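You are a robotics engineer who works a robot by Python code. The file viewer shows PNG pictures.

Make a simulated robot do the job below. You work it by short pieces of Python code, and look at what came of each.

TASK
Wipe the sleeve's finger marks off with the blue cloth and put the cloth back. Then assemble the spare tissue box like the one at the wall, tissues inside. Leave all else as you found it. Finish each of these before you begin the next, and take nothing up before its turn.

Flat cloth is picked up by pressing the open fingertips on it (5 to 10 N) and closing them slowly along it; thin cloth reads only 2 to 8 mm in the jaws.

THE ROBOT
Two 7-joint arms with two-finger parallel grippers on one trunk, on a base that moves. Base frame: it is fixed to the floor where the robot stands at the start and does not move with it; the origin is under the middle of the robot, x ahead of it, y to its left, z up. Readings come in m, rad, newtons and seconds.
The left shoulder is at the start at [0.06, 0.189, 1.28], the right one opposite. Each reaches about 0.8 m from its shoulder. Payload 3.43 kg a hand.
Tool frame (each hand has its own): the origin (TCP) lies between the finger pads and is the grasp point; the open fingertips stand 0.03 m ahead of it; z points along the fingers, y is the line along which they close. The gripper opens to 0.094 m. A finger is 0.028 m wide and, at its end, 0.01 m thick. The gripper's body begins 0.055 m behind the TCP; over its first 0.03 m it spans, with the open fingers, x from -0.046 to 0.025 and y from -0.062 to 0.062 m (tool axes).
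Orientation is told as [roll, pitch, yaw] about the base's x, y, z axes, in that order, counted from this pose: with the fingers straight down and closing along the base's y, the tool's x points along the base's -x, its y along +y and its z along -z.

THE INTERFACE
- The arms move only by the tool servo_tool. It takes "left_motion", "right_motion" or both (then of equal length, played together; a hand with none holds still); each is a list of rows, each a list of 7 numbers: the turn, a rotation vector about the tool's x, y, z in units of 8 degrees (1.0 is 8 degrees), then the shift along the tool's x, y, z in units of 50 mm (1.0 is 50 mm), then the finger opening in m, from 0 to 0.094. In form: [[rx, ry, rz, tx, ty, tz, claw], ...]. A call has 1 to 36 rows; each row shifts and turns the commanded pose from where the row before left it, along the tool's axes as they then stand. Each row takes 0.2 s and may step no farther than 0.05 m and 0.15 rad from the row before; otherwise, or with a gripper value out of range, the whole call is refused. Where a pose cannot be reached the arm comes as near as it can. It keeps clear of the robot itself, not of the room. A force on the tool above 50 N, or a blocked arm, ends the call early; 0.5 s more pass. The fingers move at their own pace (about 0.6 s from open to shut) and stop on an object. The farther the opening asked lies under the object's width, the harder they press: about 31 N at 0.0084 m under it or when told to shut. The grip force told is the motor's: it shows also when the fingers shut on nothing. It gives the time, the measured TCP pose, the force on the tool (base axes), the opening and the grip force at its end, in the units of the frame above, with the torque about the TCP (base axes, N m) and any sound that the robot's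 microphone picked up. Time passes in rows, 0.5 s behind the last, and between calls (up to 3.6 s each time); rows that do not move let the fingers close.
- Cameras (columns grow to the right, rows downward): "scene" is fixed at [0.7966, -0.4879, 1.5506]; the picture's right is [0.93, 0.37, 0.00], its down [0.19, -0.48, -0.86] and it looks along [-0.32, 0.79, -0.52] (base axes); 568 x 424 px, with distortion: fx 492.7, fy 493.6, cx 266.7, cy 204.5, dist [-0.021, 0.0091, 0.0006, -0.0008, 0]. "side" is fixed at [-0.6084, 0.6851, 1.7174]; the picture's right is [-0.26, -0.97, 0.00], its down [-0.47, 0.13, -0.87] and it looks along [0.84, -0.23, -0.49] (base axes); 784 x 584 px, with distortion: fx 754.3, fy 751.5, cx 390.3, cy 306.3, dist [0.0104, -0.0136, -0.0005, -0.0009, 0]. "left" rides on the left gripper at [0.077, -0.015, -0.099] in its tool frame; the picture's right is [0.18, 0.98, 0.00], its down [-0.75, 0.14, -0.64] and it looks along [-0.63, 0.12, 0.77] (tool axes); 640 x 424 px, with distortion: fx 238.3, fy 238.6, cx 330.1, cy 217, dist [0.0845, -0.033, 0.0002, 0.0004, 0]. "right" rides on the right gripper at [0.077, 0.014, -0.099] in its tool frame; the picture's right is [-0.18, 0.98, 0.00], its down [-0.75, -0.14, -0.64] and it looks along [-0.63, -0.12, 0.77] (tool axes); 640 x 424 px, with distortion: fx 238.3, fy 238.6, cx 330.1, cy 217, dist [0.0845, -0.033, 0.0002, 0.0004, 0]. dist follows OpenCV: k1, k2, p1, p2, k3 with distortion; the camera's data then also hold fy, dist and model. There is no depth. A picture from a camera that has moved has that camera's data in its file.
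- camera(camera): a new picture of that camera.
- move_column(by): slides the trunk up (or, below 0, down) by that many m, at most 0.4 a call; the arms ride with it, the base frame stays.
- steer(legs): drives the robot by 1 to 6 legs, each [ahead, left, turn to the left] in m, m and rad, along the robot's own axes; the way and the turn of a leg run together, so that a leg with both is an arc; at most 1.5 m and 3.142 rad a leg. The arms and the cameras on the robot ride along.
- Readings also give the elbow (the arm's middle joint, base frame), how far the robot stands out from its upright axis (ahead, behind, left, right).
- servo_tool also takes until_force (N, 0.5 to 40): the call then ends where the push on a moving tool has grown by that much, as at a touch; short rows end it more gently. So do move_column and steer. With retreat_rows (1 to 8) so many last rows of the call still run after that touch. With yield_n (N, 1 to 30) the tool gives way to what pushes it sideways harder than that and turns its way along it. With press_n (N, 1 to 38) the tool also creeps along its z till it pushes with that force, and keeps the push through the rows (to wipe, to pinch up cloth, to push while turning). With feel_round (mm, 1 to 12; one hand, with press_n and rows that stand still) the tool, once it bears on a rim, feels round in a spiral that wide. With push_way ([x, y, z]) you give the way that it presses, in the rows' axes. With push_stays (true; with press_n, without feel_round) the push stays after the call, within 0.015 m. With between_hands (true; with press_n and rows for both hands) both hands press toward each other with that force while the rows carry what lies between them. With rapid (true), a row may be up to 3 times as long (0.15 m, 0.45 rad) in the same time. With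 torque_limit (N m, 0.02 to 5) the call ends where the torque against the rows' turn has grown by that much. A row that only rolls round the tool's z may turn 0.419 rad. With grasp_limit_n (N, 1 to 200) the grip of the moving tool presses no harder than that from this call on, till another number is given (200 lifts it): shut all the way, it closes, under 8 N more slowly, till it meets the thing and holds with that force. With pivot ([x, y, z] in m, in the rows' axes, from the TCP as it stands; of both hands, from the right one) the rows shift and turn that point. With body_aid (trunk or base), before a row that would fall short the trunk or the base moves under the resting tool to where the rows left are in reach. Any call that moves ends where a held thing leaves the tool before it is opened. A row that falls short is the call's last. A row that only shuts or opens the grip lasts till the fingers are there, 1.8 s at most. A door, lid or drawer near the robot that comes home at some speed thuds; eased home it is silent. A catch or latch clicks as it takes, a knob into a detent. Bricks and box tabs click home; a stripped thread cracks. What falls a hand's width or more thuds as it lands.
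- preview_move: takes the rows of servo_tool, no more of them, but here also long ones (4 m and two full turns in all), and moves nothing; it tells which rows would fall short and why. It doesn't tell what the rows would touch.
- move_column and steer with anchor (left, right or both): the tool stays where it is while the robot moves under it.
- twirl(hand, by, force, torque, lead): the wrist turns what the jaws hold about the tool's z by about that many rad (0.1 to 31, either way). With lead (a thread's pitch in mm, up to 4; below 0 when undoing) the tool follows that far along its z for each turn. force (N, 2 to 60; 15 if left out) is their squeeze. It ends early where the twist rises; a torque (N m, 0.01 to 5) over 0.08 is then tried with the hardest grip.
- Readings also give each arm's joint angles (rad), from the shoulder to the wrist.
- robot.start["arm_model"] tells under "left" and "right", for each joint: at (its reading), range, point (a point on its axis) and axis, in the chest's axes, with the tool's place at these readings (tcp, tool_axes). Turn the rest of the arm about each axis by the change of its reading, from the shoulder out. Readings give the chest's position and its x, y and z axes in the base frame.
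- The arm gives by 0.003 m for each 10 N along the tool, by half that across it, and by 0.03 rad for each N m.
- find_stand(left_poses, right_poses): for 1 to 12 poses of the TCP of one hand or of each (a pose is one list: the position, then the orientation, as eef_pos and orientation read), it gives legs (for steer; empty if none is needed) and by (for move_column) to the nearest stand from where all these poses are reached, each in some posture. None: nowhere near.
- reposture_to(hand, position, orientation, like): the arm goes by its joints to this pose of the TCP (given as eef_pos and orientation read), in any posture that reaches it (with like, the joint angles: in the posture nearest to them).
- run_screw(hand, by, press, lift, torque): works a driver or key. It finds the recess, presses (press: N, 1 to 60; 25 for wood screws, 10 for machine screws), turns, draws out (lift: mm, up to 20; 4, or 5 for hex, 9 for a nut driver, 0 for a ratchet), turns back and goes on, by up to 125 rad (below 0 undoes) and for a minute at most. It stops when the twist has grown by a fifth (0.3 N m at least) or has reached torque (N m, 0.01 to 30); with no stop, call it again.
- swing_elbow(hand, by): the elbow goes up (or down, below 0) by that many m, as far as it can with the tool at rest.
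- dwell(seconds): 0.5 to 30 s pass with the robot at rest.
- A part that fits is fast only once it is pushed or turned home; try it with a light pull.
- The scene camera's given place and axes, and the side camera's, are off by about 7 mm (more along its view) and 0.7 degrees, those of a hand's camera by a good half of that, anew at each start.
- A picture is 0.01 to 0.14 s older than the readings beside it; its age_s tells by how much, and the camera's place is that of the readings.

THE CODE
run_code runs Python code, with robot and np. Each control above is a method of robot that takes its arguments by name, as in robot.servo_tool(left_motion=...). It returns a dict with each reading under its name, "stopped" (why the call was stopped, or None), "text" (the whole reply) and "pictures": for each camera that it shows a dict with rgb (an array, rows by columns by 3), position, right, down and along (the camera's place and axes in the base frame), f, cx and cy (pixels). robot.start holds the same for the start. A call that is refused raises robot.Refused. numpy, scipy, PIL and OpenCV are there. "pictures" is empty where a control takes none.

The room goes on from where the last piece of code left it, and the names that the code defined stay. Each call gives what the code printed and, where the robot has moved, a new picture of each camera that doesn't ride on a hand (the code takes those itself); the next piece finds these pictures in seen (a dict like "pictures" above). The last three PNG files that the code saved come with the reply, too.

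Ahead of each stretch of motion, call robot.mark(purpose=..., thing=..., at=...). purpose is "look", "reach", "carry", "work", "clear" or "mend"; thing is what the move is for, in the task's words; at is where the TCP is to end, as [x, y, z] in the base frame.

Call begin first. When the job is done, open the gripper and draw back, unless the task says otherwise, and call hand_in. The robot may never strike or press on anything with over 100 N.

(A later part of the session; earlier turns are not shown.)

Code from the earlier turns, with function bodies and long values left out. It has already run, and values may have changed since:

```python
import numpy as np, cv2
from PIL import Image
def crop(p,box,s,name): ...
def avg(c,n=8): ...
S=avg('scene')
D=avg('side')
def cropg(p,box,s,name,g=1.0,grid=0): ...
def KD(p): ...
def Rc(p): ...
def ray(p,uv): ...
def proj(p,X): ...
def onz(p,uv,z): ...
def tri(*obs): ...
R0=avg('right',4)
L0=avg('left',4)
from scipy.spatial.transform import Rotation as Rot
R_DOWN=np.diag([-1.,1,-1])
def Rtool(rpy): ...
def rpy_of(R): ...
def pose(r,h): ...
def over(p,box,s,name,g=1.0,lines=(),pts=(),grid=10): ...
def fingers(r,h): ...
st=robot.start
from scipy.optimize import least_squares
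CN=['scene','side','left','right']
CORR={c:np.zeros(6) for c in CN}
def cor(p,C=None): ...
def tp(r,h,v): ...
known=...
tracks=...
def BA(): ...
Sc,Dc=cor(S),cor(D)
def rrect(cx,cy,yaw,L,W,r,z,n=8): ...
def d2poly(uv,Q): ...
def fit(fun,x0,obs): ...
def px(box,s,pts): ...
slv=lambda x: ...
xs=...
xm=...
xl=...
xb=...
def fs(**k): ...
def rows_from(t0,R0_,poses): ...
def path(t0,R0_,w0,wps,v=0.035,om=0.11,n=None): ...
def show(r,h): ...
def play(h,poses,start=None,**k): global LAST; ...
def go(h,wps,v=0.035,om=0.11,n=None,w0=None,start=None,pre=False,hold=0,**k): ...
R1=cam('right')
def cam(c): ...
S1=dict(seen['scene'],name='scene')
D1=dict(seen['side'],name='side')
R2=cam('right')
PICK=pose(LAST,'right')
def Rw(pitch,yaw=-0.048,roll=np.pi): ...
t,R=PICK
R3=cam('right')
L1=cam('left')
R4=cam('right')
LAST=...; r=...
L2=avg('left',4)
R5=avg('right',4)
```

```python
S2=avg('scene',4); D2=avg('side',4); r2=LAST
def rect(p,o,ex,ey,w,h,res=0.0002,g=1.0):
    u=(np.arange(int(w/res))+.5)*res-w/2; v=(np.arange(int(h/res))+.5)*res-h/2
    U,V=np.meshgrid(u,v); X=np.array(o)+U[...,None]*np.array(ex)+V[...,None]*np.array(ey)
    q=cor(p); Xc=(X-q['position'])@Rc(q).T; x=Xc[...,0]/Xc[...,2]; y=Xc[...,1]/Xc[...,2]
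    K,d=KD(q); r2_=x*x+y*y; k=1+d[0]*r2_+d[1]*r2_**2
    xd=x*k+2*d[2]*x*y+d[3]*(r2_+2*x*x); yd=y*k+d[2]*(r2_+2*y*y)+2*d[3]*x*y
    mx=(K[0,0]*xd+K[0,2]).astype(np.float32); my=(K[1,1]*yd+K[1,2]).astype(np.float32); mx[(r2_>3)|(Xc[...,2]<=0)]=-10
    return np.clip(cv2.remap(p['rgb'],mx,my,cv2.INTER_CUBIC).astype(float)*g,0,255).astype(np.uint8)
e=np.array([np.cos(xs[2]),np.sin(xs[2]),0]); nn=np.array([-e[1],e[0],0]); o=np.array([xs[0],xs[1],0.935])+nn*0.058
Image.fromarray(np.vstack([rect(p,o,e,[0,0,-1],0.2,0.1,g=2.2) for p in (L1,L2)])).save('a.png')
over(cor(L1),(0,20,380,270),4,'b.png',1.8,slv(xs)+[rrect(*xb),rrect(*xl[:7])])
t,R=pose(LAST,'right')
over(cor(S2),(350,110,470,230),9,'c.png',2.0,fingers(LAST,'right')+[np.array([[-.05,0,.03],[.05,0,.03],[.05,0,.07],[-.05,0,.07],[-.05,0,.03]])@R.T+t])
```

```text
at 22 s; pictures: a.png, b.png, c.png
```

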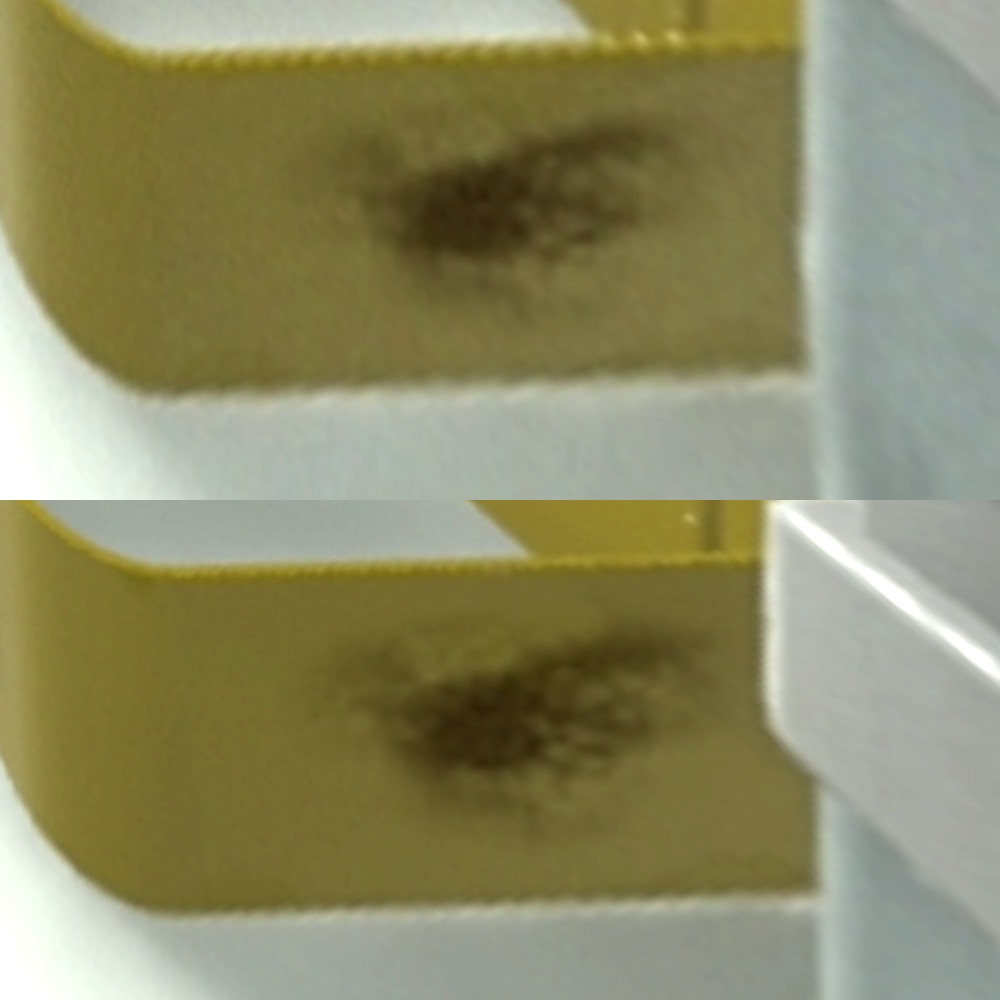

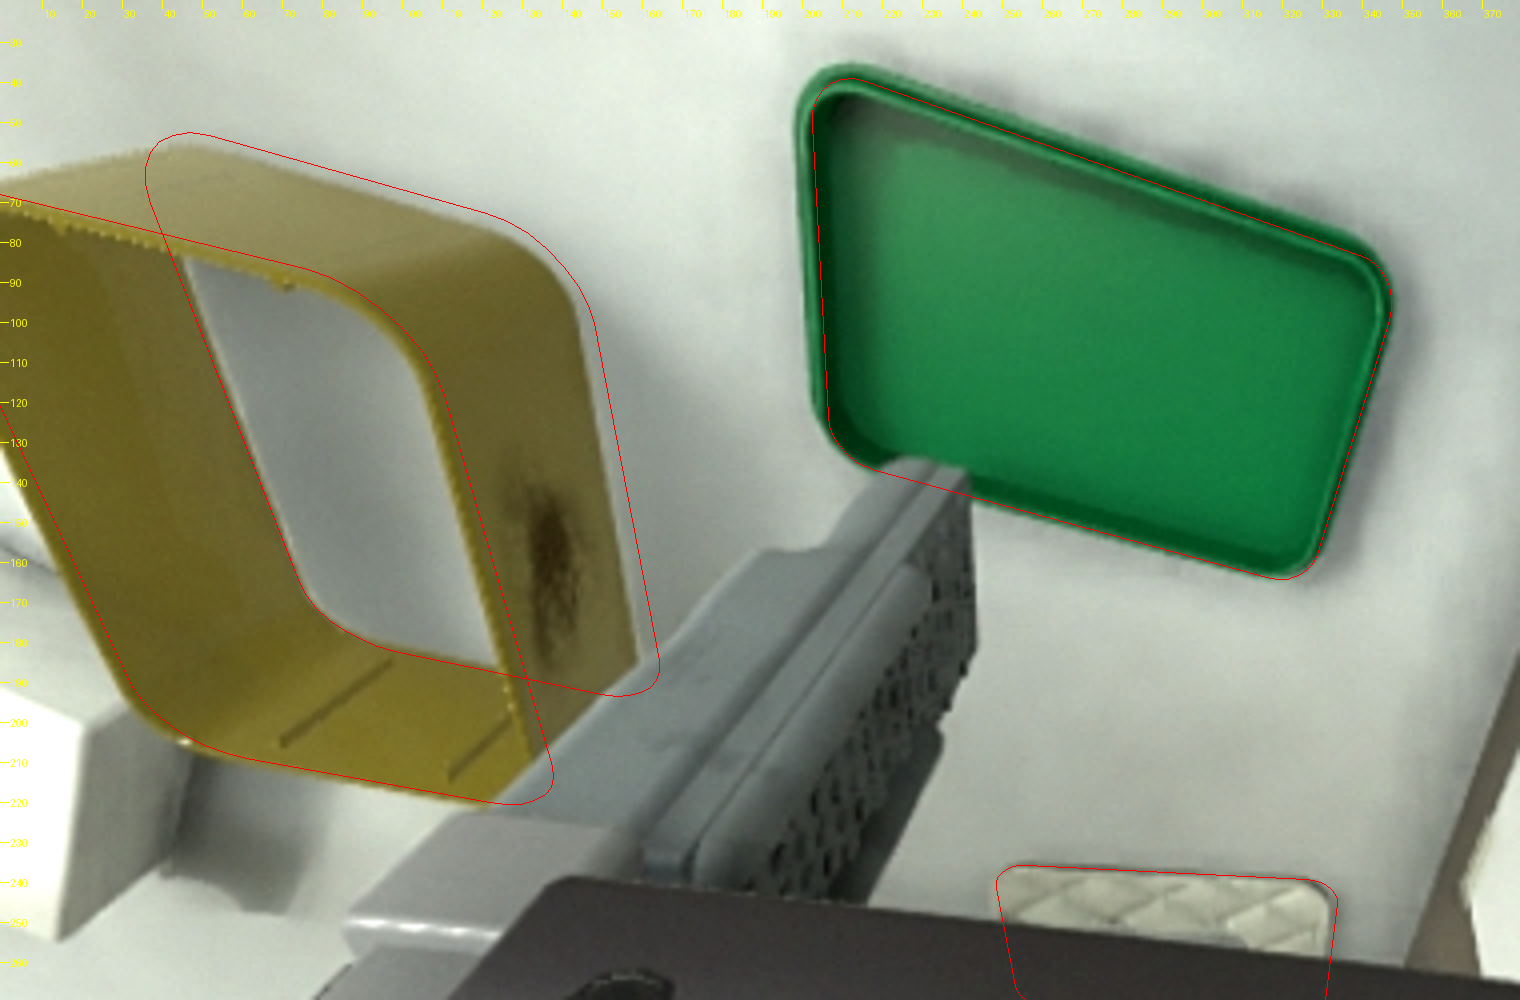

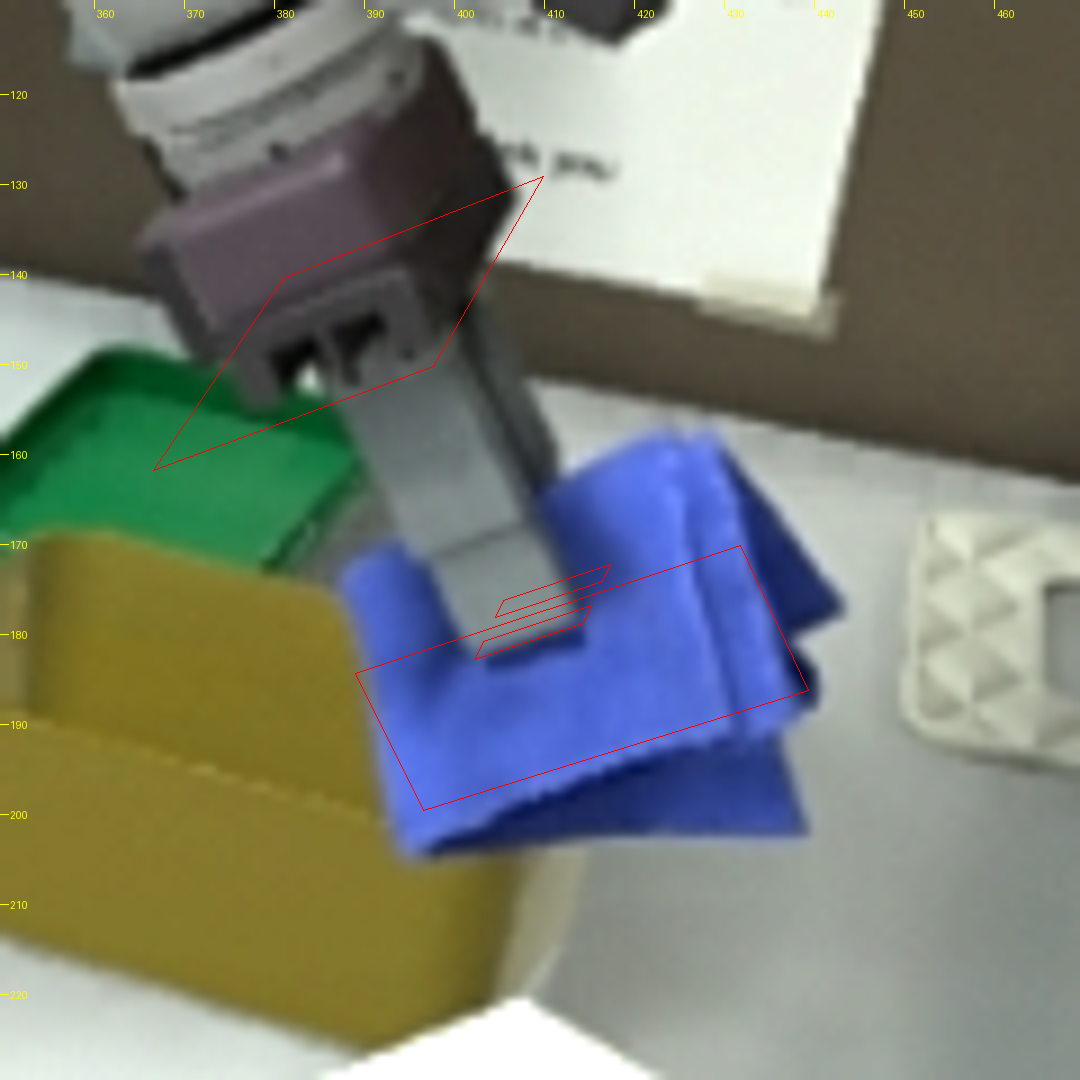

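```python
from scipy.spatial import ConvexHull
from scipy.ndimage import map_coordinates
for p,i in [(S,'S'),(D,'D'),(L0,'L0'),(R0,'R0'),(R3,'R3'),(L1,'L1'),(L2,'L2'),(R4,'R4'),(R5,'R5'),(S2,'S2'),(D2,'D2'),(S1,'S1'),(D1,'D1'),(R1,'R1')]: p['id']=i
PAR={'zc':np.array([.9]),'slv':np.array([.178,.120,.0225,.069,.0025]),'bas':np.array([.173,.115,.02,.013,.003,.02,.003]),
 'lid':np.array([.171,.112,.019,.004,.092,.029]),'pak':np.array([.147,.088,.055]),
 'slv0':xs[:3].copy(),'bas0':xb[:3].copy(),'lid0':xl[:3].copy(),'pak0':np.array([.791,.423,-.587]),'mod0':xm[:3].copy()}
for c in CN: PAR[c]=CORR[c].copy()
PRI={'zc':(np.array([.901]),.002)}
for k in ('slv','bas','lid','pak'): PRI[k]=(PAR[k].copy(),.003)
for c in CN: PRI[c]=(np.zeros(6),np.array([.008,.008,.012,.005,.005,.009])*(1 if c in('scene','side') else .5))
def shape(o,P=None):
    P=P or PAR; z=P['zc'][0]; k=o[:3]; x=P[o if k!='slo' else 'lid'+o[3:]]
    if len(x)>3: z=z+x[3]
    if k=='slv':
        L,W,r,h,t=P['slv']; out=[rrect(*x[:3],L,W,r,z+h),rrect(*x[:3],L-2*t,W-2*t,r-t,z)]
    if k=='bas':
        L,W,r,h,t,h2,t0=P['bas']; out=[rrect(*x[:3],L,W,r,z+h),rrect(*x[:3],L-2*t,W-2*t,r-t,z+h2),rrect(*x[:3],L-2*t0,W-2*t0,r-t0,z+.001)]
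    if k=='mod':
        L,W,r,h,t=P['slv']; Lb,Wb,rb,hb,_,_,t0=P['bas']; out=[rrect(*x[:3],L,W,r,z+h+hb),rrect(*x[:3],Lb,Wb,rb,z+hb),rrect(*x[:3],Lb-2*t0,Wb-2*t0,rb-t0,z+.001)]
    if k=='lid':
        L,W,r,h,_,_=P['lid']; out=[rrect(*x[:3],L,W,r,z+h),rrect(*x[:3],L,W,r,z)]
    if k=='slo':
        _,_,_,h,L,W=P['lid']; out=[rrect(*x[:3],L,W,W/2-1e-4,z+h)]
    if k=='pak':
        L,W,h=P['pak']; out=[rrect(*x[:3],L,W,.002,z+h,2),rrect(*x[:3],L,W,.002,z,2)]
    if len(x)>4:
        c=np.array([x[0],x[1],z]); Rt=Rot.from_rotvec([x[4],x[5],0]).as_matrix(); out=[(q-c)@Rt.T+c for q in out]
    return out
def cor(p,P=None):
    P=P or PAR; c=P[p['name']]+P.get('n'+p.get('id','?'),0); R=Rc(p); q=dict(p)
    U,_,Vt=np.linalg.svd(R); R=U@Vt
    q['position']=np.array(p['position'])+R.T@c[3:]
    q['right'],q['down'],q['along']=Rot.from_rotvec(c[:3]).as_matrix()@R; return q
def norm_of(q,X):
    Xc=(X-q['position'])@Rc(q).T; return Xc[:,:2]/Xc[:,2:]
def n2p(p,n):
    K,d=KD(p); return cv2.projectPoints(np.c_[n,np.ones(len(n))],np.zeros(3),np.zeros(3),K,d)[0][:,0]
def p2n(p,uv):
    K,d=KD(p); return cv2.undistortPointsIter(np.array(uv,float).reshape(-1,1,2),K,d,None,None,(3,100,1e-10))[:,0]
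def hull(q,o,P=None,idx=None):
    sh=shape(o,P); n=norm_of(q,np.vstack(sh) if idx is None else sh[idx]); H=ConvexHull(n); return n[H.vertices],H.equations
def iscls(c,k):
    r,g,b=c; m=max(c)+1e-6
    if k=='slv': return b<0.68*g and r>0.9*g
    if k=='bas': return r<0.65*g
    if k=='mod': return iscls(c,'slv') or iscls(c,'bas')
    if k=='cnt': return (m-min(c))/m<0.14 and m>72
    return (m-min(c))/m<0.25
def edges(p,o,wd=3.5,step=3,idx=None,out=('cnt',),minc=18):
    q=cor(p); V,_=hull(q,o,None,idx); V=np.vstack([V,V[:1]]); s=np.r_[0,np.cumsum(np.linalg.norm(np.diff(V,axis=0),axis=1))]
    u=np.arange(0,s[-1],step/p['f']); g=lambda u:np.c_[np.interp(u%s[-1],s,V[:,0]),np.interp(u%s[-1],s,V[:,1])]
    n=g(u); ok=(n**2).sum(1)<2.6; u=u[ok]
    if len(u)==0: return np.zeros((0,2))
    A=n2p(p,g(u)); T=n2p(p,g(u+1e-3))-n2p(p,g(u-1e-3)); T/=np.linalg.norm(T,axis=1)[:,None]; N=np.c_[T[:,1],-T[:,0]]
    H,W=p['rgb'].shape[:2]; ts=np.arange(-wd-2,wd+2.01,.25); res=[]; im=p['rgb'].astype(float)
    Q=A[:,None]+ts[None,:,None]*N[:,None]
    C=np.stack([map_coordinates(im[...,c],[Q[...,1],Q[...,0]],order=1,mode='nearest') for c in range(3)],-1)
    for a,nv,c in zip(A,N,C):
        if not(4<a[0]<W-5 and 4<a[1]<H-5): continue
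        gr=np.zeros(len(ts))
        if o[:3] in('pak','lid'): gr[3:-3]=(c[:-6]-c[6:])[:,0]
        elif o[:3]=='slo': gr[3:-3]=-(c[:-6]-c[6:])[:,0]
        else: gr[3:-3]=np.linalg.norm(c[6:]-c[:-6],axis=1)
        i=8+gr[8:-8].argmax()
        if i in(8,len(ts)-9) or gr[i]<minc*0.5: continue
        ci,co=c[i-8],c[i+8]
        if not(iscls(ci,o[:3]) and any(iscls(co,k) for k in out)) or np.linalg.norm(ci-co)<minc: continue
        w=np.maximum(gr[i-5:i+6]-0.5*gr[i],0); res.append(a+nv*(w@ts[i-5:i+6])/w.sum())
    return np.array(res).reshape(-1,2)
HANDPTS=[]
def solve(views,free,its=(3.5,2,1.5),usepts=True,verbose=True):
    for k in free:
        if k not in PAR: PAR[k]=np.zeros(6); PRI[k]=(np.zeros(6),np.array([.0015]*3+[.0005]*3))
    for wd in its:
        E=[(v[0],v[1],v[2].get('idx') if len(v)>2 else None,edges(v[0],v[1],wd,**(v[2] if len(v)>2 else {}))) for v in views]; E=[(p,o,ix,p2n(p,e),e) for p,o,ix,e in E if len(e)>2]
        sz=np.cumsum([0]+[len(PAR[k]) for k in free])
        def un(x): return {**PAR,**{k:x[sz[i]:sz[i+1]] for i,k in enumerate(free)}}
        def f(x,parts=False):
            P=un(x); r=[]; cache={}
            def cq(p):
                if id(p) not in cache: cache[id(p)]=cor(p,P)
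                return cache[id(p)]
            for p,o,ix,n,_ in E:
                _,eq=hull(cq(p),o,P,ix); r.append((n@eq[:,:2].T+eq[:,2]).max(1)*p['f'])
            if parts: return r
            r=[0.5*np.sign(a)*np.sqrt(np.log1p((a/0.5)**2)) for a in r]
            for k in free:
                if k in PRI: r.append((P[k]-PRI[k][0])/PRI[k][1])
            if usepts:
                for p,uv,Y in known: r.append((proj(cq(p),Y+[0,0,.002])[0]-uv)/1.0)
                for n,ob in tracks.items():
                    A=np.zeros((3,3));b=np.zeros(3)
                    for p,uv in ob:
                        o_,v=ray(cq(p),uv); M=np.eye(3)-np.outer(v,v); A+=M;b+=M@o_
                    X=np.linalg.solve(A,b)
                    for p,uv in ob: r.append((proj(cq(p),X)[0]-uv)/0.9)
                for fn in HANDPTS: r.append(fn(P))
            return np.concatenate(r)
        s=least_squares(f,np.concatenate([PAR[k] for k in free]),x_scale=0.01,max_nfev=15,diff_step=None)
        PAR.update({k:v.copy() for k,v in un(s.x).items()})
    if verbose:
        print([(p['id'],o,len(n),round(float(np.median(a)),2),round(float(np.median(abs(a))),2)) for (p,o,_,n,_),a in zip(E,f(s.x,True))])
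        sd=np.sqrt(np.diag(np.linalg.pinv(s.jac.T@s.jac)))
        for i,k in enumerate(free): print(k,PAR[k],'+-',sd[sz[i]:sz[i+1]])
    return E
tracks.pop('ptfr',None)
tracks['dot']+=[(R5,(283.5,28))]; tracks['cc']+=[(L1,(443,8)),(L2,(474,7.5))]
tracks['cfl']+=[(R1,(185.5,114.5))]; tracks['cfr']+=[(R1,(449,68.5))]
VIEWS=[(p,o) for p in (S,D) for o in('slv0','bas0','mod0','lid0','pak0')]+[(L0,'slv0'),(L0,'bas0'),(L1,'slv0'),(L1,'bas0'),(L2,'slv0'),(L2,'bas0'),(R3,'slv0'),(R3,'pak0')]+[(p,o) for p in (R4,R5) for o in('slv0','bas0','mod0','lid0','pak0')]
FREE=CN+['zc','slv','bas','lid','pak','slv0','bas0','lid0','pak0','mod0']
import time; t0=time.time()
E=solve(VIEWS,FREE); print(time.time()-t0)
def ov(p,box,s,name,objs,g=1.6,extra=()):
    over(cor(p),box,s,name,g,[c for o in objs for c in shape(o)]+list(extra))
ov(L1,(0,20,380,270),4,'a.png',['slv0','bas0','lid0','pak0'])
ov(R4,(0,0,500,424),3,'b.png',['slv0','bas0','lid0','slo0','pak0','mod0'],1.2)
```

```text
[('S', 'slv0', 46, 0.03, 0.08), ('S', 'bas0', 27, 0.02, 0.12), ('S', 'mod0', 25, 0.22, 0.27), ('S', 'lid0', 16, -0.0, 0.23), ('S', 'pak0', 50, 0.13, 0.2), ('D', 'slv0', 72, -0.04, 0.25), ('D', 'bas0', 84, 0.09, 0.11), ('D', 'mod0', 36, 0.1, 0.11), ('D', 'lid0', 26, 0.03, 0.27), ('D', 'pak0', 34, 0.0, 0.1), ('L0', 'slv0', 24, -0.37, 0.37), ('L0', 'bas0', 32, -0.05, 0.09), ('L1', 'slv0', 78, -0.05, 0.3), ('L1', 'bas0', 89, 0.19, 0.35), ('L2', 'slv0', 66, 0.1, 0.16), ('L2', 'bas0', 127, -0.11, 0.2), ('R3', 'slv0', 64, -0.1, 0.17), ('R3', 'pak0', 100, -0.06, 0.13), ('R4', 'bas0', 9, 0.22, 0.22), ('R4', 'mod0', 3, -1.21, 1.21), ('R4', 'lid0', 7, -0.38, 0.38), ('R4', 'pak0', 70, -0.83, 0.84), ('R5', 'slv0', 25, -0.07, 0.12), ('R5', 'bas0', 28, -0.12, 0.2), ('R5', 'mod0', 38, 0.01, 0.14), ('R5', 'lid0', 62, -0.01, 0.14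), ('R5', 'pak0', 88, 0.21, 0.23)]
scene [-0.0053 -0.0034  0.0248  0.0043  0.0025 -0.0118] +- [0.0016 0.0018 0.0016 0.002  0.0017 0.0022]
side [ 0.0016 -0.0047 -0.0031 -0.0006  0.0006  0.0072] +- [0.0014 0.0017 0.0012 0.0025 0.0021 0.002 ]
left [ 0.0026 -0.0013 -0.0009 -0.0003  0.0019  0.0057] +- [0.0018 0.0012 0.0011 0.0009 0.0009 0.001 ]
right [-0.0045 -0.0008  0.0019 -0.0025 -0.002  -0.0059] +- [0.0013 0.0008 0.0008 0.0005 0.0008 0.0008]
zc [0.9032] +- [0.0009]
slv [0.178  0.1196 0.0216 0.0712 0.0026] +- [0.0008 0.0008 0.0011 0.0005 0.0005]
bas [0.1721 0.113  0.0197 0.0146 0.0051 0.0208 0.0013] +- [0.0008 0.0007 0.0009 0.0007 0.0012 0.001  0.0004]
lid [0.1698 0.1084 0.02   0.0052 0.092  0.029 ] +- [0.0012 0.0007 0.002  0.0008 0.003  0.003 ]
pak [0.1475 0.0883 0.0551] +- [0.0005 0.0005 0.0005]
slv0 [ 0.663   0.6125 -0.1632] +- [0.0007 0.0006 0.0039]
bas0 [0.5904 0.8447 1.4268] +- [0.0008 0.0007 0.0026]
lid0 [0.8843 0.8728 1.636 ] +- [0.0008 0.001  0.0059]
pak0 [ 0.7901  0.4228 -0.5855] +- [0.0007 0.0004 0.0028]
mod0 [0.9782 0.5826 1.528 ] +- [0.0008 0.0007 0.0077]
28.65414071083069
at 22 s; pictures: a.png, b.png
```

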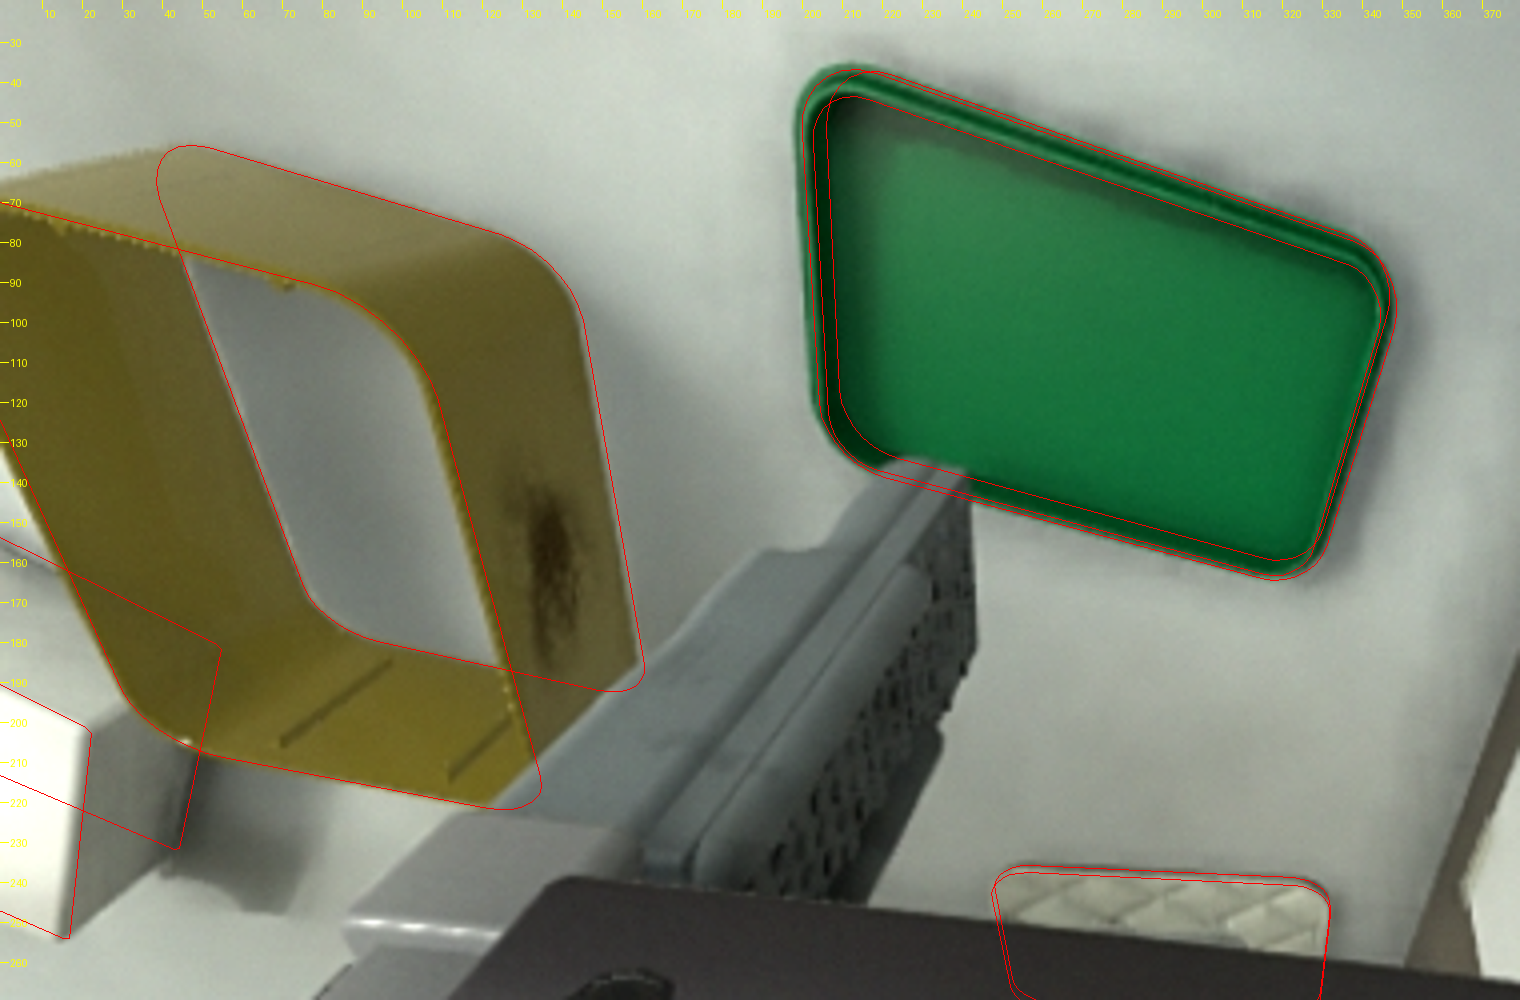

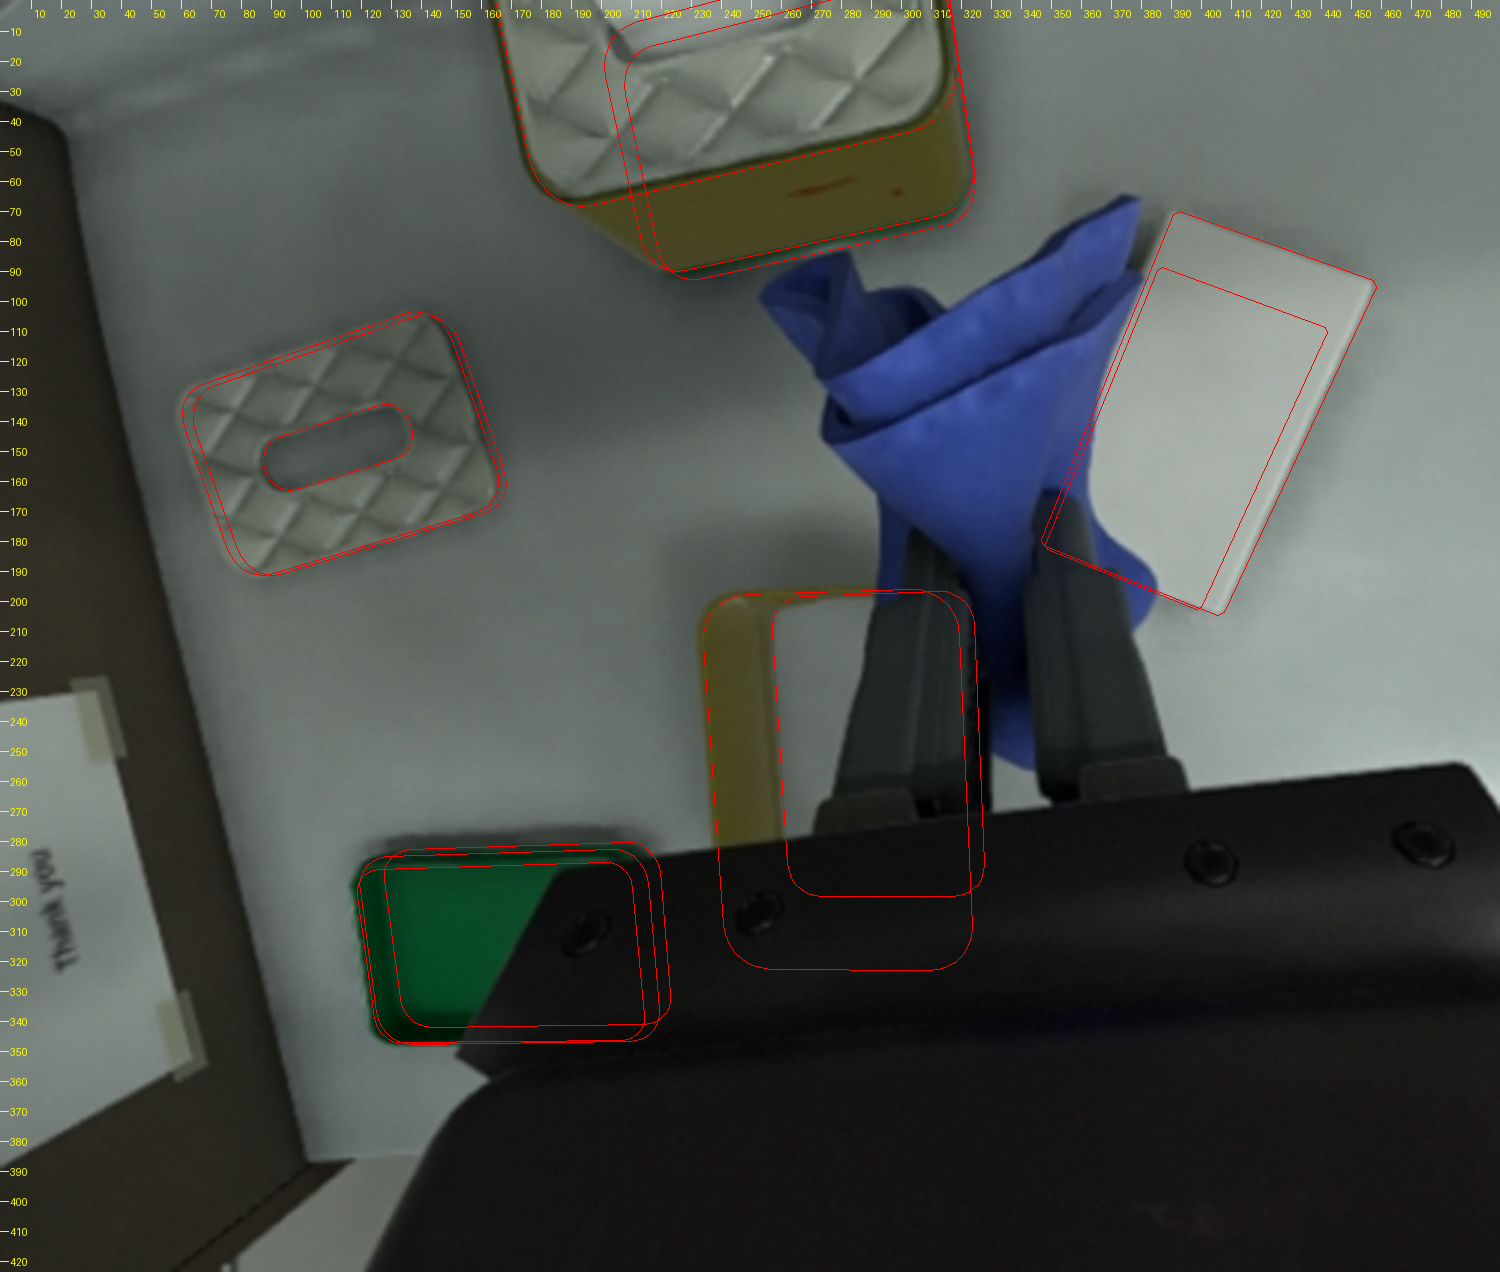

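```python
def Rz(a): return Rot.from_euler('z',a).as_matrix()
def Rx(a): return Rot.from_euler('x',a).as_matrix()
def both(wl,wr,v=0.035,om=0.11,pre=False,w0l=None,w0r=None,**k):
    global LAST
    sl,sr=pose(LAST,'left'),pose(LAST,'right')
    a=lambda n=None:path(*sl,wl[0][2] if w0l is None else w0l,wl,v,om,n); b=lambda n=None:path(*sr,wr[0][2] if w0r is None else w0r,wr,v,om,n)
    N=max(len(a()),len(b())); A,B=a(N),b(N)
    kw=dict(left_motion=rows_from(*sl,A),right_motion=rows_from(*sr,B))
    if pre: print(N,robot.preview_move(**kw)['text']); print('min tcp dist',min(np.linalg.norm(x[0]-y[0]) for x,y in zip(A,B))); return
    r=robot.servo_tool(**kw,**k); LAST=r; show(r,'left'); show(r,'right'); return r
SC=np.array([0.663,0.6125,0]); SY=-0.163; TURN=np.radians(150)
n0=np.array([-np.sin(SY),np.cos(SY),0]); n1=Rz(TURN)@n0; yawW=np.arctan2(-n1[1],-n1[0])
TAP=0.036
RG=Rz(SY)@Rx(TAP)@R_DOWN
G=SC-0.0580*n0+[0,0,0.972]
print(RG[:,2],G,yawW)
RWAIT=Rw(np.radians(55),yawW,np.pi/2); PW=SC+0.195*n1+[0,0,1.03]
wl=[(np.array([0.61,0.72,1.075]),RG,0.06),(G-0.065*RG[:,2],RG,0.035)]
wr=[(PW,RWAIT,0)]
both(wl,wr,pre=True,w0l=0.094)
RWP=Rw(np.radians(65),yawW,np.pi/2); s1=np.array([-n1[1],n1[0],0])
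go('right',[(PW,RWAIT,0),(SC+0.1*n1+[0,0,0.99],RWP,0),(SC+0.1*n1+0.05*s1+[0,0,0.93],RWP,0),(SC+0.1*n1-0.05*s1+[0,0,0.93],RWP,0)],pre=True)
```

```text
[ 0.0058  0.0355 -0.9994] [0.6536 0.5553 0.972 ] 0.8841975511965978
13 every row is in reach
min tcp dist 0.14606371229452017
21 right hand would fall short: row 6, 7, 8, 9, 10, 11, 12, 14, 15, 16, 17 (row 6: joint 2 at its end (1 is at the shoulder); short by 0.017 m and 0.087 rad; another posture of the arm reaches the last pose; with body_aid the robot looks for a place from which the rows are in reach)
at 22 s; pictures: scene, side
```

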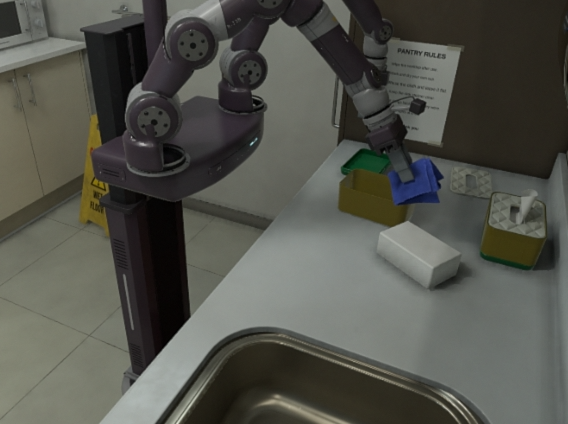

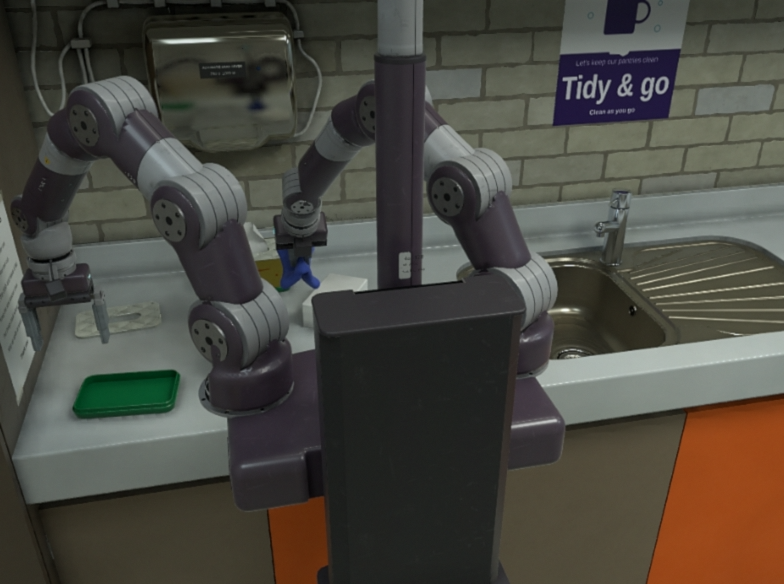

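```python
AM=st['arm_model']
def chest(r=None):
    r=r or LAST; return np.array(r['chest position'],float),np.array(r['chest axes'],float).T
def fk(h,q,ch=None,pts=False):
    m=AM[h]; R=np.eye(3); t=np.zeros(3); P=[]
    for i in range(7):
        a=np.array(m['axis'][i]); a=a/np.linalg.norm(a); p=np.array(m['point'][i]); Ri=Rot.from_rotvec(a*(q[i]-m['at'][i])).as_matrix()
        P.append(R@p+t); t=R@(p-Ri@p)+t; R=R@Ri
    c,C=ch or chest()
    if pts: return np.array(P+[R@m['tcp']+t])@C.T+c
    A=np.array(m['tool_axes']).T; U,_,Vt=np.linalg.svd(C@R@A)
    return C@(R@m['tcp']+t)+c,U@Vt
def ik(h,t,R,q0,ch=None):
    rg=np.array(AM[h]['range']); q0=np.clip(q0,rg[:,0]+.04,rg[:,1]-.04)
    def f(q):
        a,B=fk(h,q,ch); return np.r_[(a-t)*1000,Rot.from_matrix(B@R.T).as_rotvec()*300,(q-q0)*0.3]
    s=least_squares(f,q0,bounds=(rg[:,0]+.035,rg[:,1]-.035)); return s.x,np.linalg.norm(s.fun[:6])
qr=np.array(LAST['right_joint angles']); print(fk('right',qr)[0],LAST['right_eef_pos'])
q0=np.array([-.4,.6,.4,2.0,-.6,-.9,-1.])
for nm,P_,R_ in [('wait',PW,RWAIT),('hi',SC+0.1*n1+[0,0,0.99],RWP),('a',SC+0.1*n1+0.05*s1+[0,0,0.93],RWP),('b',SC+0.1*n1-0.05*s1+[0,0,0.93],RWP)]:
    q,e_=ik('right',P_,R_,q0); print(nm,q,round(e_,2),fk('right',q,pts=True)[[3,5]])
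    if nm=='wait': qw=q
def jpath(h,q1,t1,R1,N,w):
    qa=np.array(LAST[h+'_joint angles']); t0,R0_=pose(LAST,h); d0=t0-fk(h,qa)[0]
    prof=np.minimum(1,np.minimum(np.arange(1,N+1),np.arange(N,0,-1))/3.0); s=np.cumsum(prof)/prof.sum(); out=[]
    for u in s:
        a,B=fk(h,qa+(q1-qa)*u); out.append((a+d0*(1-u),B,w))
    return out
JP=jpath('right',qw,PW,RWAIT,14,0)
rest=path(*JP[-1],[(SC+0.1*n1+[0,0,0.99],RWP,0),(SC+0.1*n1+0.05*s1+[0,0,0.93],RWP,0),(SC+0.1*n1-0.05*s1+[0,0,0.93],RWP,0)])
print(robot.preview_move(right_motion=rows_from(*pose(LAST,'right'),JP+rest))['text'])
print(np.array([p[0] for p in JP]))
```

```text
[0.7231 0.5014 1.0894] [0.724, 0.5034, 1.0881]
wait [-0.37    0.3468  0.6294  2.349  -0.5068 -1.1181 -1.6794] 0.0 [[0.4475 0.3366 1.4199]
 [0.4329 0.3318 1.1476]]
hi [-0.5299  0.6645  0.605   2.0056 -0.3821 -1.2579 -1.6258] 0.0 [[0.4833 0.3922 1.3494]
 [0.4818 0.3915 1.0767]]
a [-0.3658  0.8926  0.5904  1.7983 -0.5373 -1.2535 -1.6497] 0.0 [[0.5237 0.3608 1.2894]
 [0.5205 0.3598 1.0167]]
b [-0.7203  0.865   0.6557  1.8888 -0.1946 -1.3968 -1.6275] 0.0 [[0.4731 0.4469 1.2867]
 [0.4432 0.4232 1.0167]]
every row is in reach
[[0.7182 0.5036 1.0802]
 [0.7062 0.5041 1.0655]
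 [0.6873 0.5044 1.0465]
 [0.6681 0.5045 1.0313]
 [0.6491 0.504  1.0197]
 [0.6308 0.5029 1.0116]
 [0.6136 0.501  1.0068]
 [0.5977 0.4981 1.0049]
 [0.5834 0.4939 1.0058]
 [0.5705 0.4883 1.0089]
 [0.559  0.4811 1.0142]
 [0.5487 0.4723 1.0213]
 [0.5424 0.4654 1.0269]
 [0.5394 0.4617 1.03  ]]
at 22 s; pictures: scene, side
```

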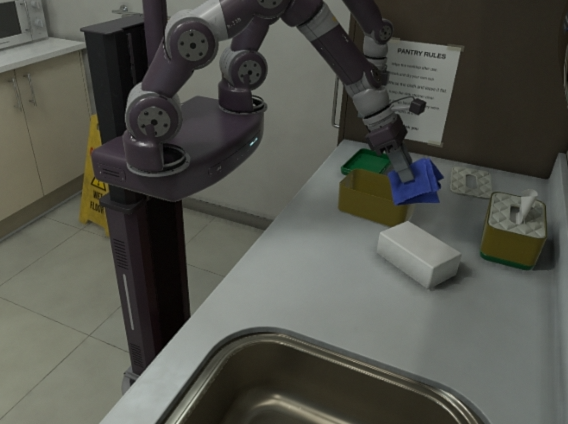

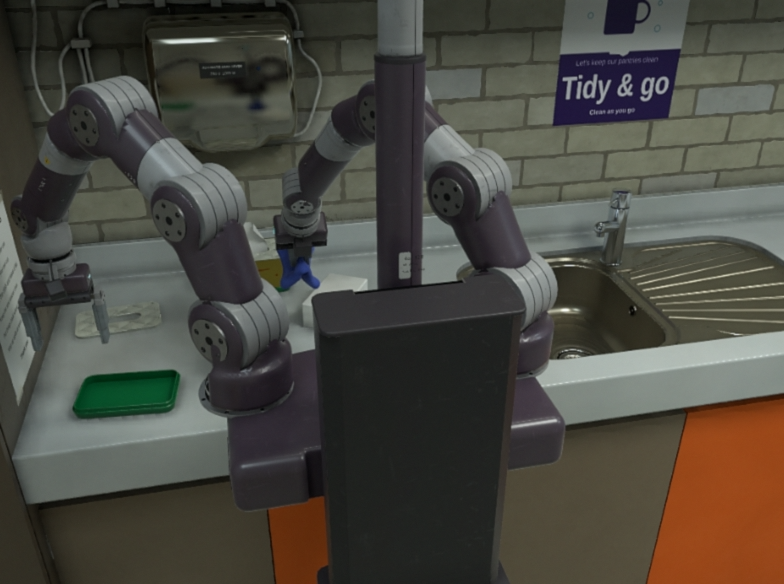

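```python
PW=SC+0.19*n1+[0,0,1.05]
qw,_=ik('right',PW,RWAIT,q0)
JP=jpath('right',qw,PW,RWAIT,15,0)
zz=np.interp(np.arange(15),[0,9,14],[1.088,1.08,1.05])
JP=[(np.r_[p[0][:2],z],p[1],0) for p,z in zip(JP,zz)]
rest=path(*JP[-1],[(SC+0.1*n1+[0,0,0.99],RWP,0),(SC+0.1*n1+0.05*s1+[0,0,0.93],RWP,0),(SC+0.1*n1-0.05*s1+[0,0,0.93],RWP,0)])
print(robot.preview_move(right_motion=rows_from(*pose(LAST,'right'),JP+rest))['text'])
LP=path(*pose(LAST,'left'),0.094,wl,n=18); JP2=JP+[JP[-1]]*3
kw=dict(left_motion=rows_from(*pose(LAST,'left'),LP),right_motion=rows_from(*pose(LAST,'right'),JP2))
print(robot.preview_move(**kw)['text'])
print(np.array([np.linalg.norm(a[0]-(b[0]+0.06*b[1][:,2])) for a,b in zip(LP,JP2)]))
print(np.array([np.linalg.norm(a[0]+a[1]@[.085,-.015,-.105]-(b[0]+0.03*b[1][:,2])) for a,b in zip(LP,JP2)]))
print(np.linalg.norm(np.array(kw['right_motion'])[:,:3],axis=1).max())
```

```text
right hand would fall short: row 8, 9, 10, 11, 12, 13, 14, 15, 18, 19, 20, 21, 22, 25 (row 8: joint 2, 7 at its end (1 is at the shoulder); short by 0.009 m and 0.052 rad; another posture of the arm reaches the last pose; with body_aid the robot looks for a place from which the rows are in reach)
right hand would fall short: row 8, 9, 10, 11, 12, 13, 14, 15 (row 8: joint 2, 7 at its end (1 is at the shoulder); short by 0.009 m and 0.052 rad; another posture of the arm reaches the last pose; with body_aid the robot looks for a place from which the rows are in reach)
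[0.4459 0.4225 0.3875 0.3533 0.3203 0.2889 0.2594 0.2323 0.208  0.1866
 0.1692 0.155  0.1441 0.133  0.121  0.1066 0.099  0.096 ]
[0.4841 0.4628 0.4307 0.3991 0.3684 0.3389 0.3109 0.2848 0.2608 0.2387
 0.2208 0.205  0.1912 0.1776 0.1634 0.1441 0.1319 0.1261]
0.6696602733918812
at 22 s; pictures: scene, side
```

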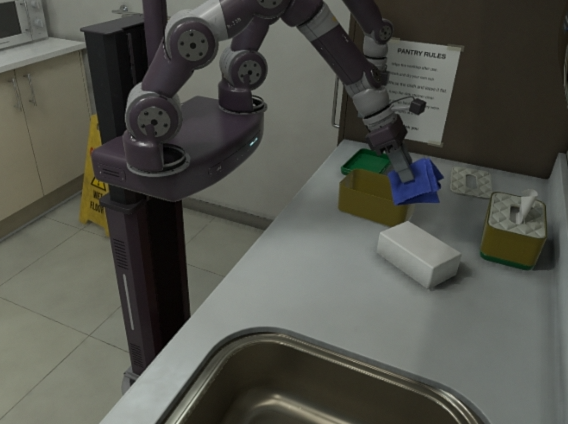

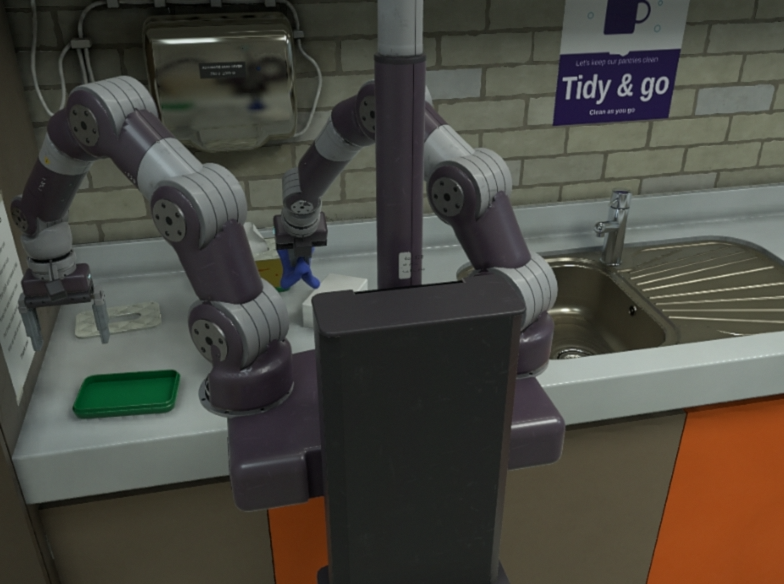

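```python
SH=fk('right',qr,pts=True)[1]; print(SH)
def inpl(b,d,z): return np.array([SH[0]+d*np.cos(b),SH[1]+d*np.sin(b),z])
b_=0.42
wr=[(inpl(b_,0.50,1.09),Rw(0.5,b_,2.55),0),(inpl(b_,0.40,1.07),Rw(0.7,b_,2.0),0),(inpl(b_,0.335,1.03),Rw(0.85,b_,np.pi/2),0)]
RP=path(*pose(LAST,'right'),0,wr,n=16)
rest=path(*RP[-1],[(SC+0.1*n1+[0,0,0.99],RWP,0),(SC+0.1*n1+0.05*s1+[0,0,0.93],RWP,0),(SC+0.1*n1-0.05*s1+[0,0,0.93],RWP,0)])
print(robot.preview_move(right_motion=rows_from(*pose(LAST,'right'),RP+rest))['text'])
both(wl,wr,pre=True,w0l=0.094); print(wr[-1][0])
```

```text
[0.2531 0.2718 1.2104]
right hand would fall short: row 10, 11, 12, 13, 14, 15 (row 10: joint 2, 7 at its end (1 is at the shoulder); short by 0.016 m and 0.087 rad; another posture of the arm reaches the last pose; with body_aid the robot looks for a place from which the rows are in reach)
15 right hand would fall short: row 9, 10 (row 9: joint 2, 7 at its end (1 is at the shoulder); short by 0.009 m and 0.035 rad; another posture of the arm reaches the last pose; with body_aid the robot looks for a place from which the rows are in reach)
min tcp dist 0.17268927524651304
[0.559  0.4084 1.03  ]
at 22 s; pictures: scene, side
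```

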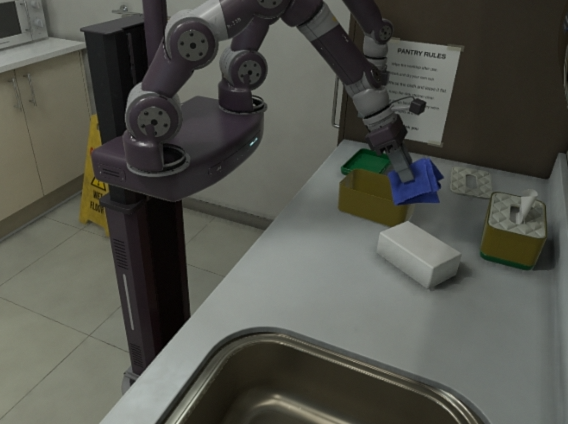

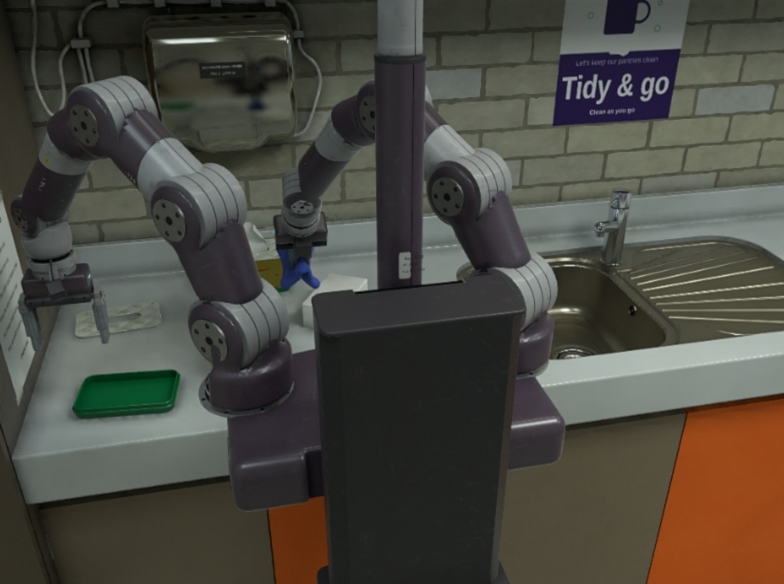

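```python
def tryr(wr,n):
    RP=path(*pose(LAST,'right'),0,wr,n=n)
    rest=path(*RP[-1],[(SC+0.1*n1+[0,0,0.99],RWP,0),(SC+0.1*n1+0.05*s1+[0,0,0.93],RWP,0),(SC+0.1*n1-0.05*s1+[0,0,0.93],RWP,0)])
    return robot.preview_move(right_motion=rows_from(*pose(LAST,'right'),RP+rest))['text'][:150]
for dy in (-.1,-.05,-.02,0.02,.05):
    wr=[(inpl(b_,0.50,1.09),Rw(0.5,b_+dy,2.55),0),(inpl(b_,0.40,1.07),Rw(0.7,b_+dy,2.0),0),(inpl(b_,0.335,1.03),Rw(0.85,b_,np.pi/2),0)]
    print(dy,tryr(wr,16))
for z in (1.03,1.05,1.07):
  for p_ in (0.7,0.85):
    PW=inpl(b_,0.335,z); RWAIT=Rw(p_,0.8,np.pi/2); qw,_=ik('right',PW,RWAIT,q0); JP=jpath('right',qw,PW,RWAIT,15,0)
    rest=path(*JP[-1],[(SC+0.1*n1+[0,0,0.99],RWP,0),(SC+0.1*n1+0.05*s1+[0,0,0.93],RWP,0),(SC+0.1*n1-0.05*s1+[0,0,0.93],RWP,0)])
    print(z,p_,qw,robot.preview_move(right_motion=rows_from(*pose(LAST,'right'),JP+rest))['text'][:120],np.array([p[0]+0.08*p[1][:,2] for p in JP])[[3,6,9]].round(3).tolist())
```

```text
-0.1 right hand would fall short: row 13, 14, 15, 18, 19, 20, 21, 22, 23, 24, 25 (row 13: joint 2, 5 at its end (1 is at the shoulder); short by 0.017 m an
-0.05 right hand would fall short: row 10, 12, 13, 14, 15, 18, 19, 20, 21, 22, 23, 24, 25 (row 10: joint 2 at its end (1 is at the shoulder); short by 0.015
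-0.02 every row is in reach
0.02 right hand would fall short: row 10, 11, 12, 13, 14, 15, 16 (row 10: joint 2, 7 at its end (1 is at the shoulder); short by 0.019 m and 0.105 rad; ano
0.05 right hand would fall short: row 9, 10, 11, 12, 13, 14, 15, 17, 19, 20, 21, 22, 23, 24, 25, 27, 29 (row 9: joint 2, 7 at its end (1 is at the shoulder
1.03 0.7 [-0.2413  0.2696  0.4782  2.3656 -0.6262 -0.677  -1.5454] every row is in reach [[0.724, 0.486, 0.981], [0.678, 0.474, 0.959], [0.637, 0.464, 0.954]]
1.03 0.85 [-0.1788  0.3048  0.5639  2.3671 -0.6228 -0.9253 -1.6441] every row is in reach [[0.721, 0.491, 0.971], [0.674, 0.483, 0.948], [0.635, 0.475, 0.948]]
1.05 0.7 [-0.2414  0.2103  0.4293  2.3993 -0.6864 -0.6179 -1.47  ] every row is in reach [[0.727, 0.484, 0.99], [0.683, 0.471, 0.974], [0.641, 0.46, 0.972]]
1.05 0.85 [-0.1788  0.2396  0.5149  2.4094 -0.6571 -0.8676 -1.5892] every row is in reach [[0.724, 0.488, 0.98], [0.678, 0.48, 0.962], [0.638, 0.471, 0.966]]
1.07 0.7 [-0.2414  0.1575  0.3723  2.4305 -0.7645 -0.5591 -1.3761] every row is in reach [[0.731, 0.482, 1.0], [0.688, 0.467, 0.989], [0.646, 0.457, 0.99]]
1.07 0.85 [-0.1788  0.1772  0.4616  2.4466 -0.7017 -0.8064 -1.5227] every row is in reach [[0.727, 0.486, 0.99], [0.682, 0.476, 0.978], [0.642, 0.467, 0.984]]
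at 22 s; pictures: scene, side
```

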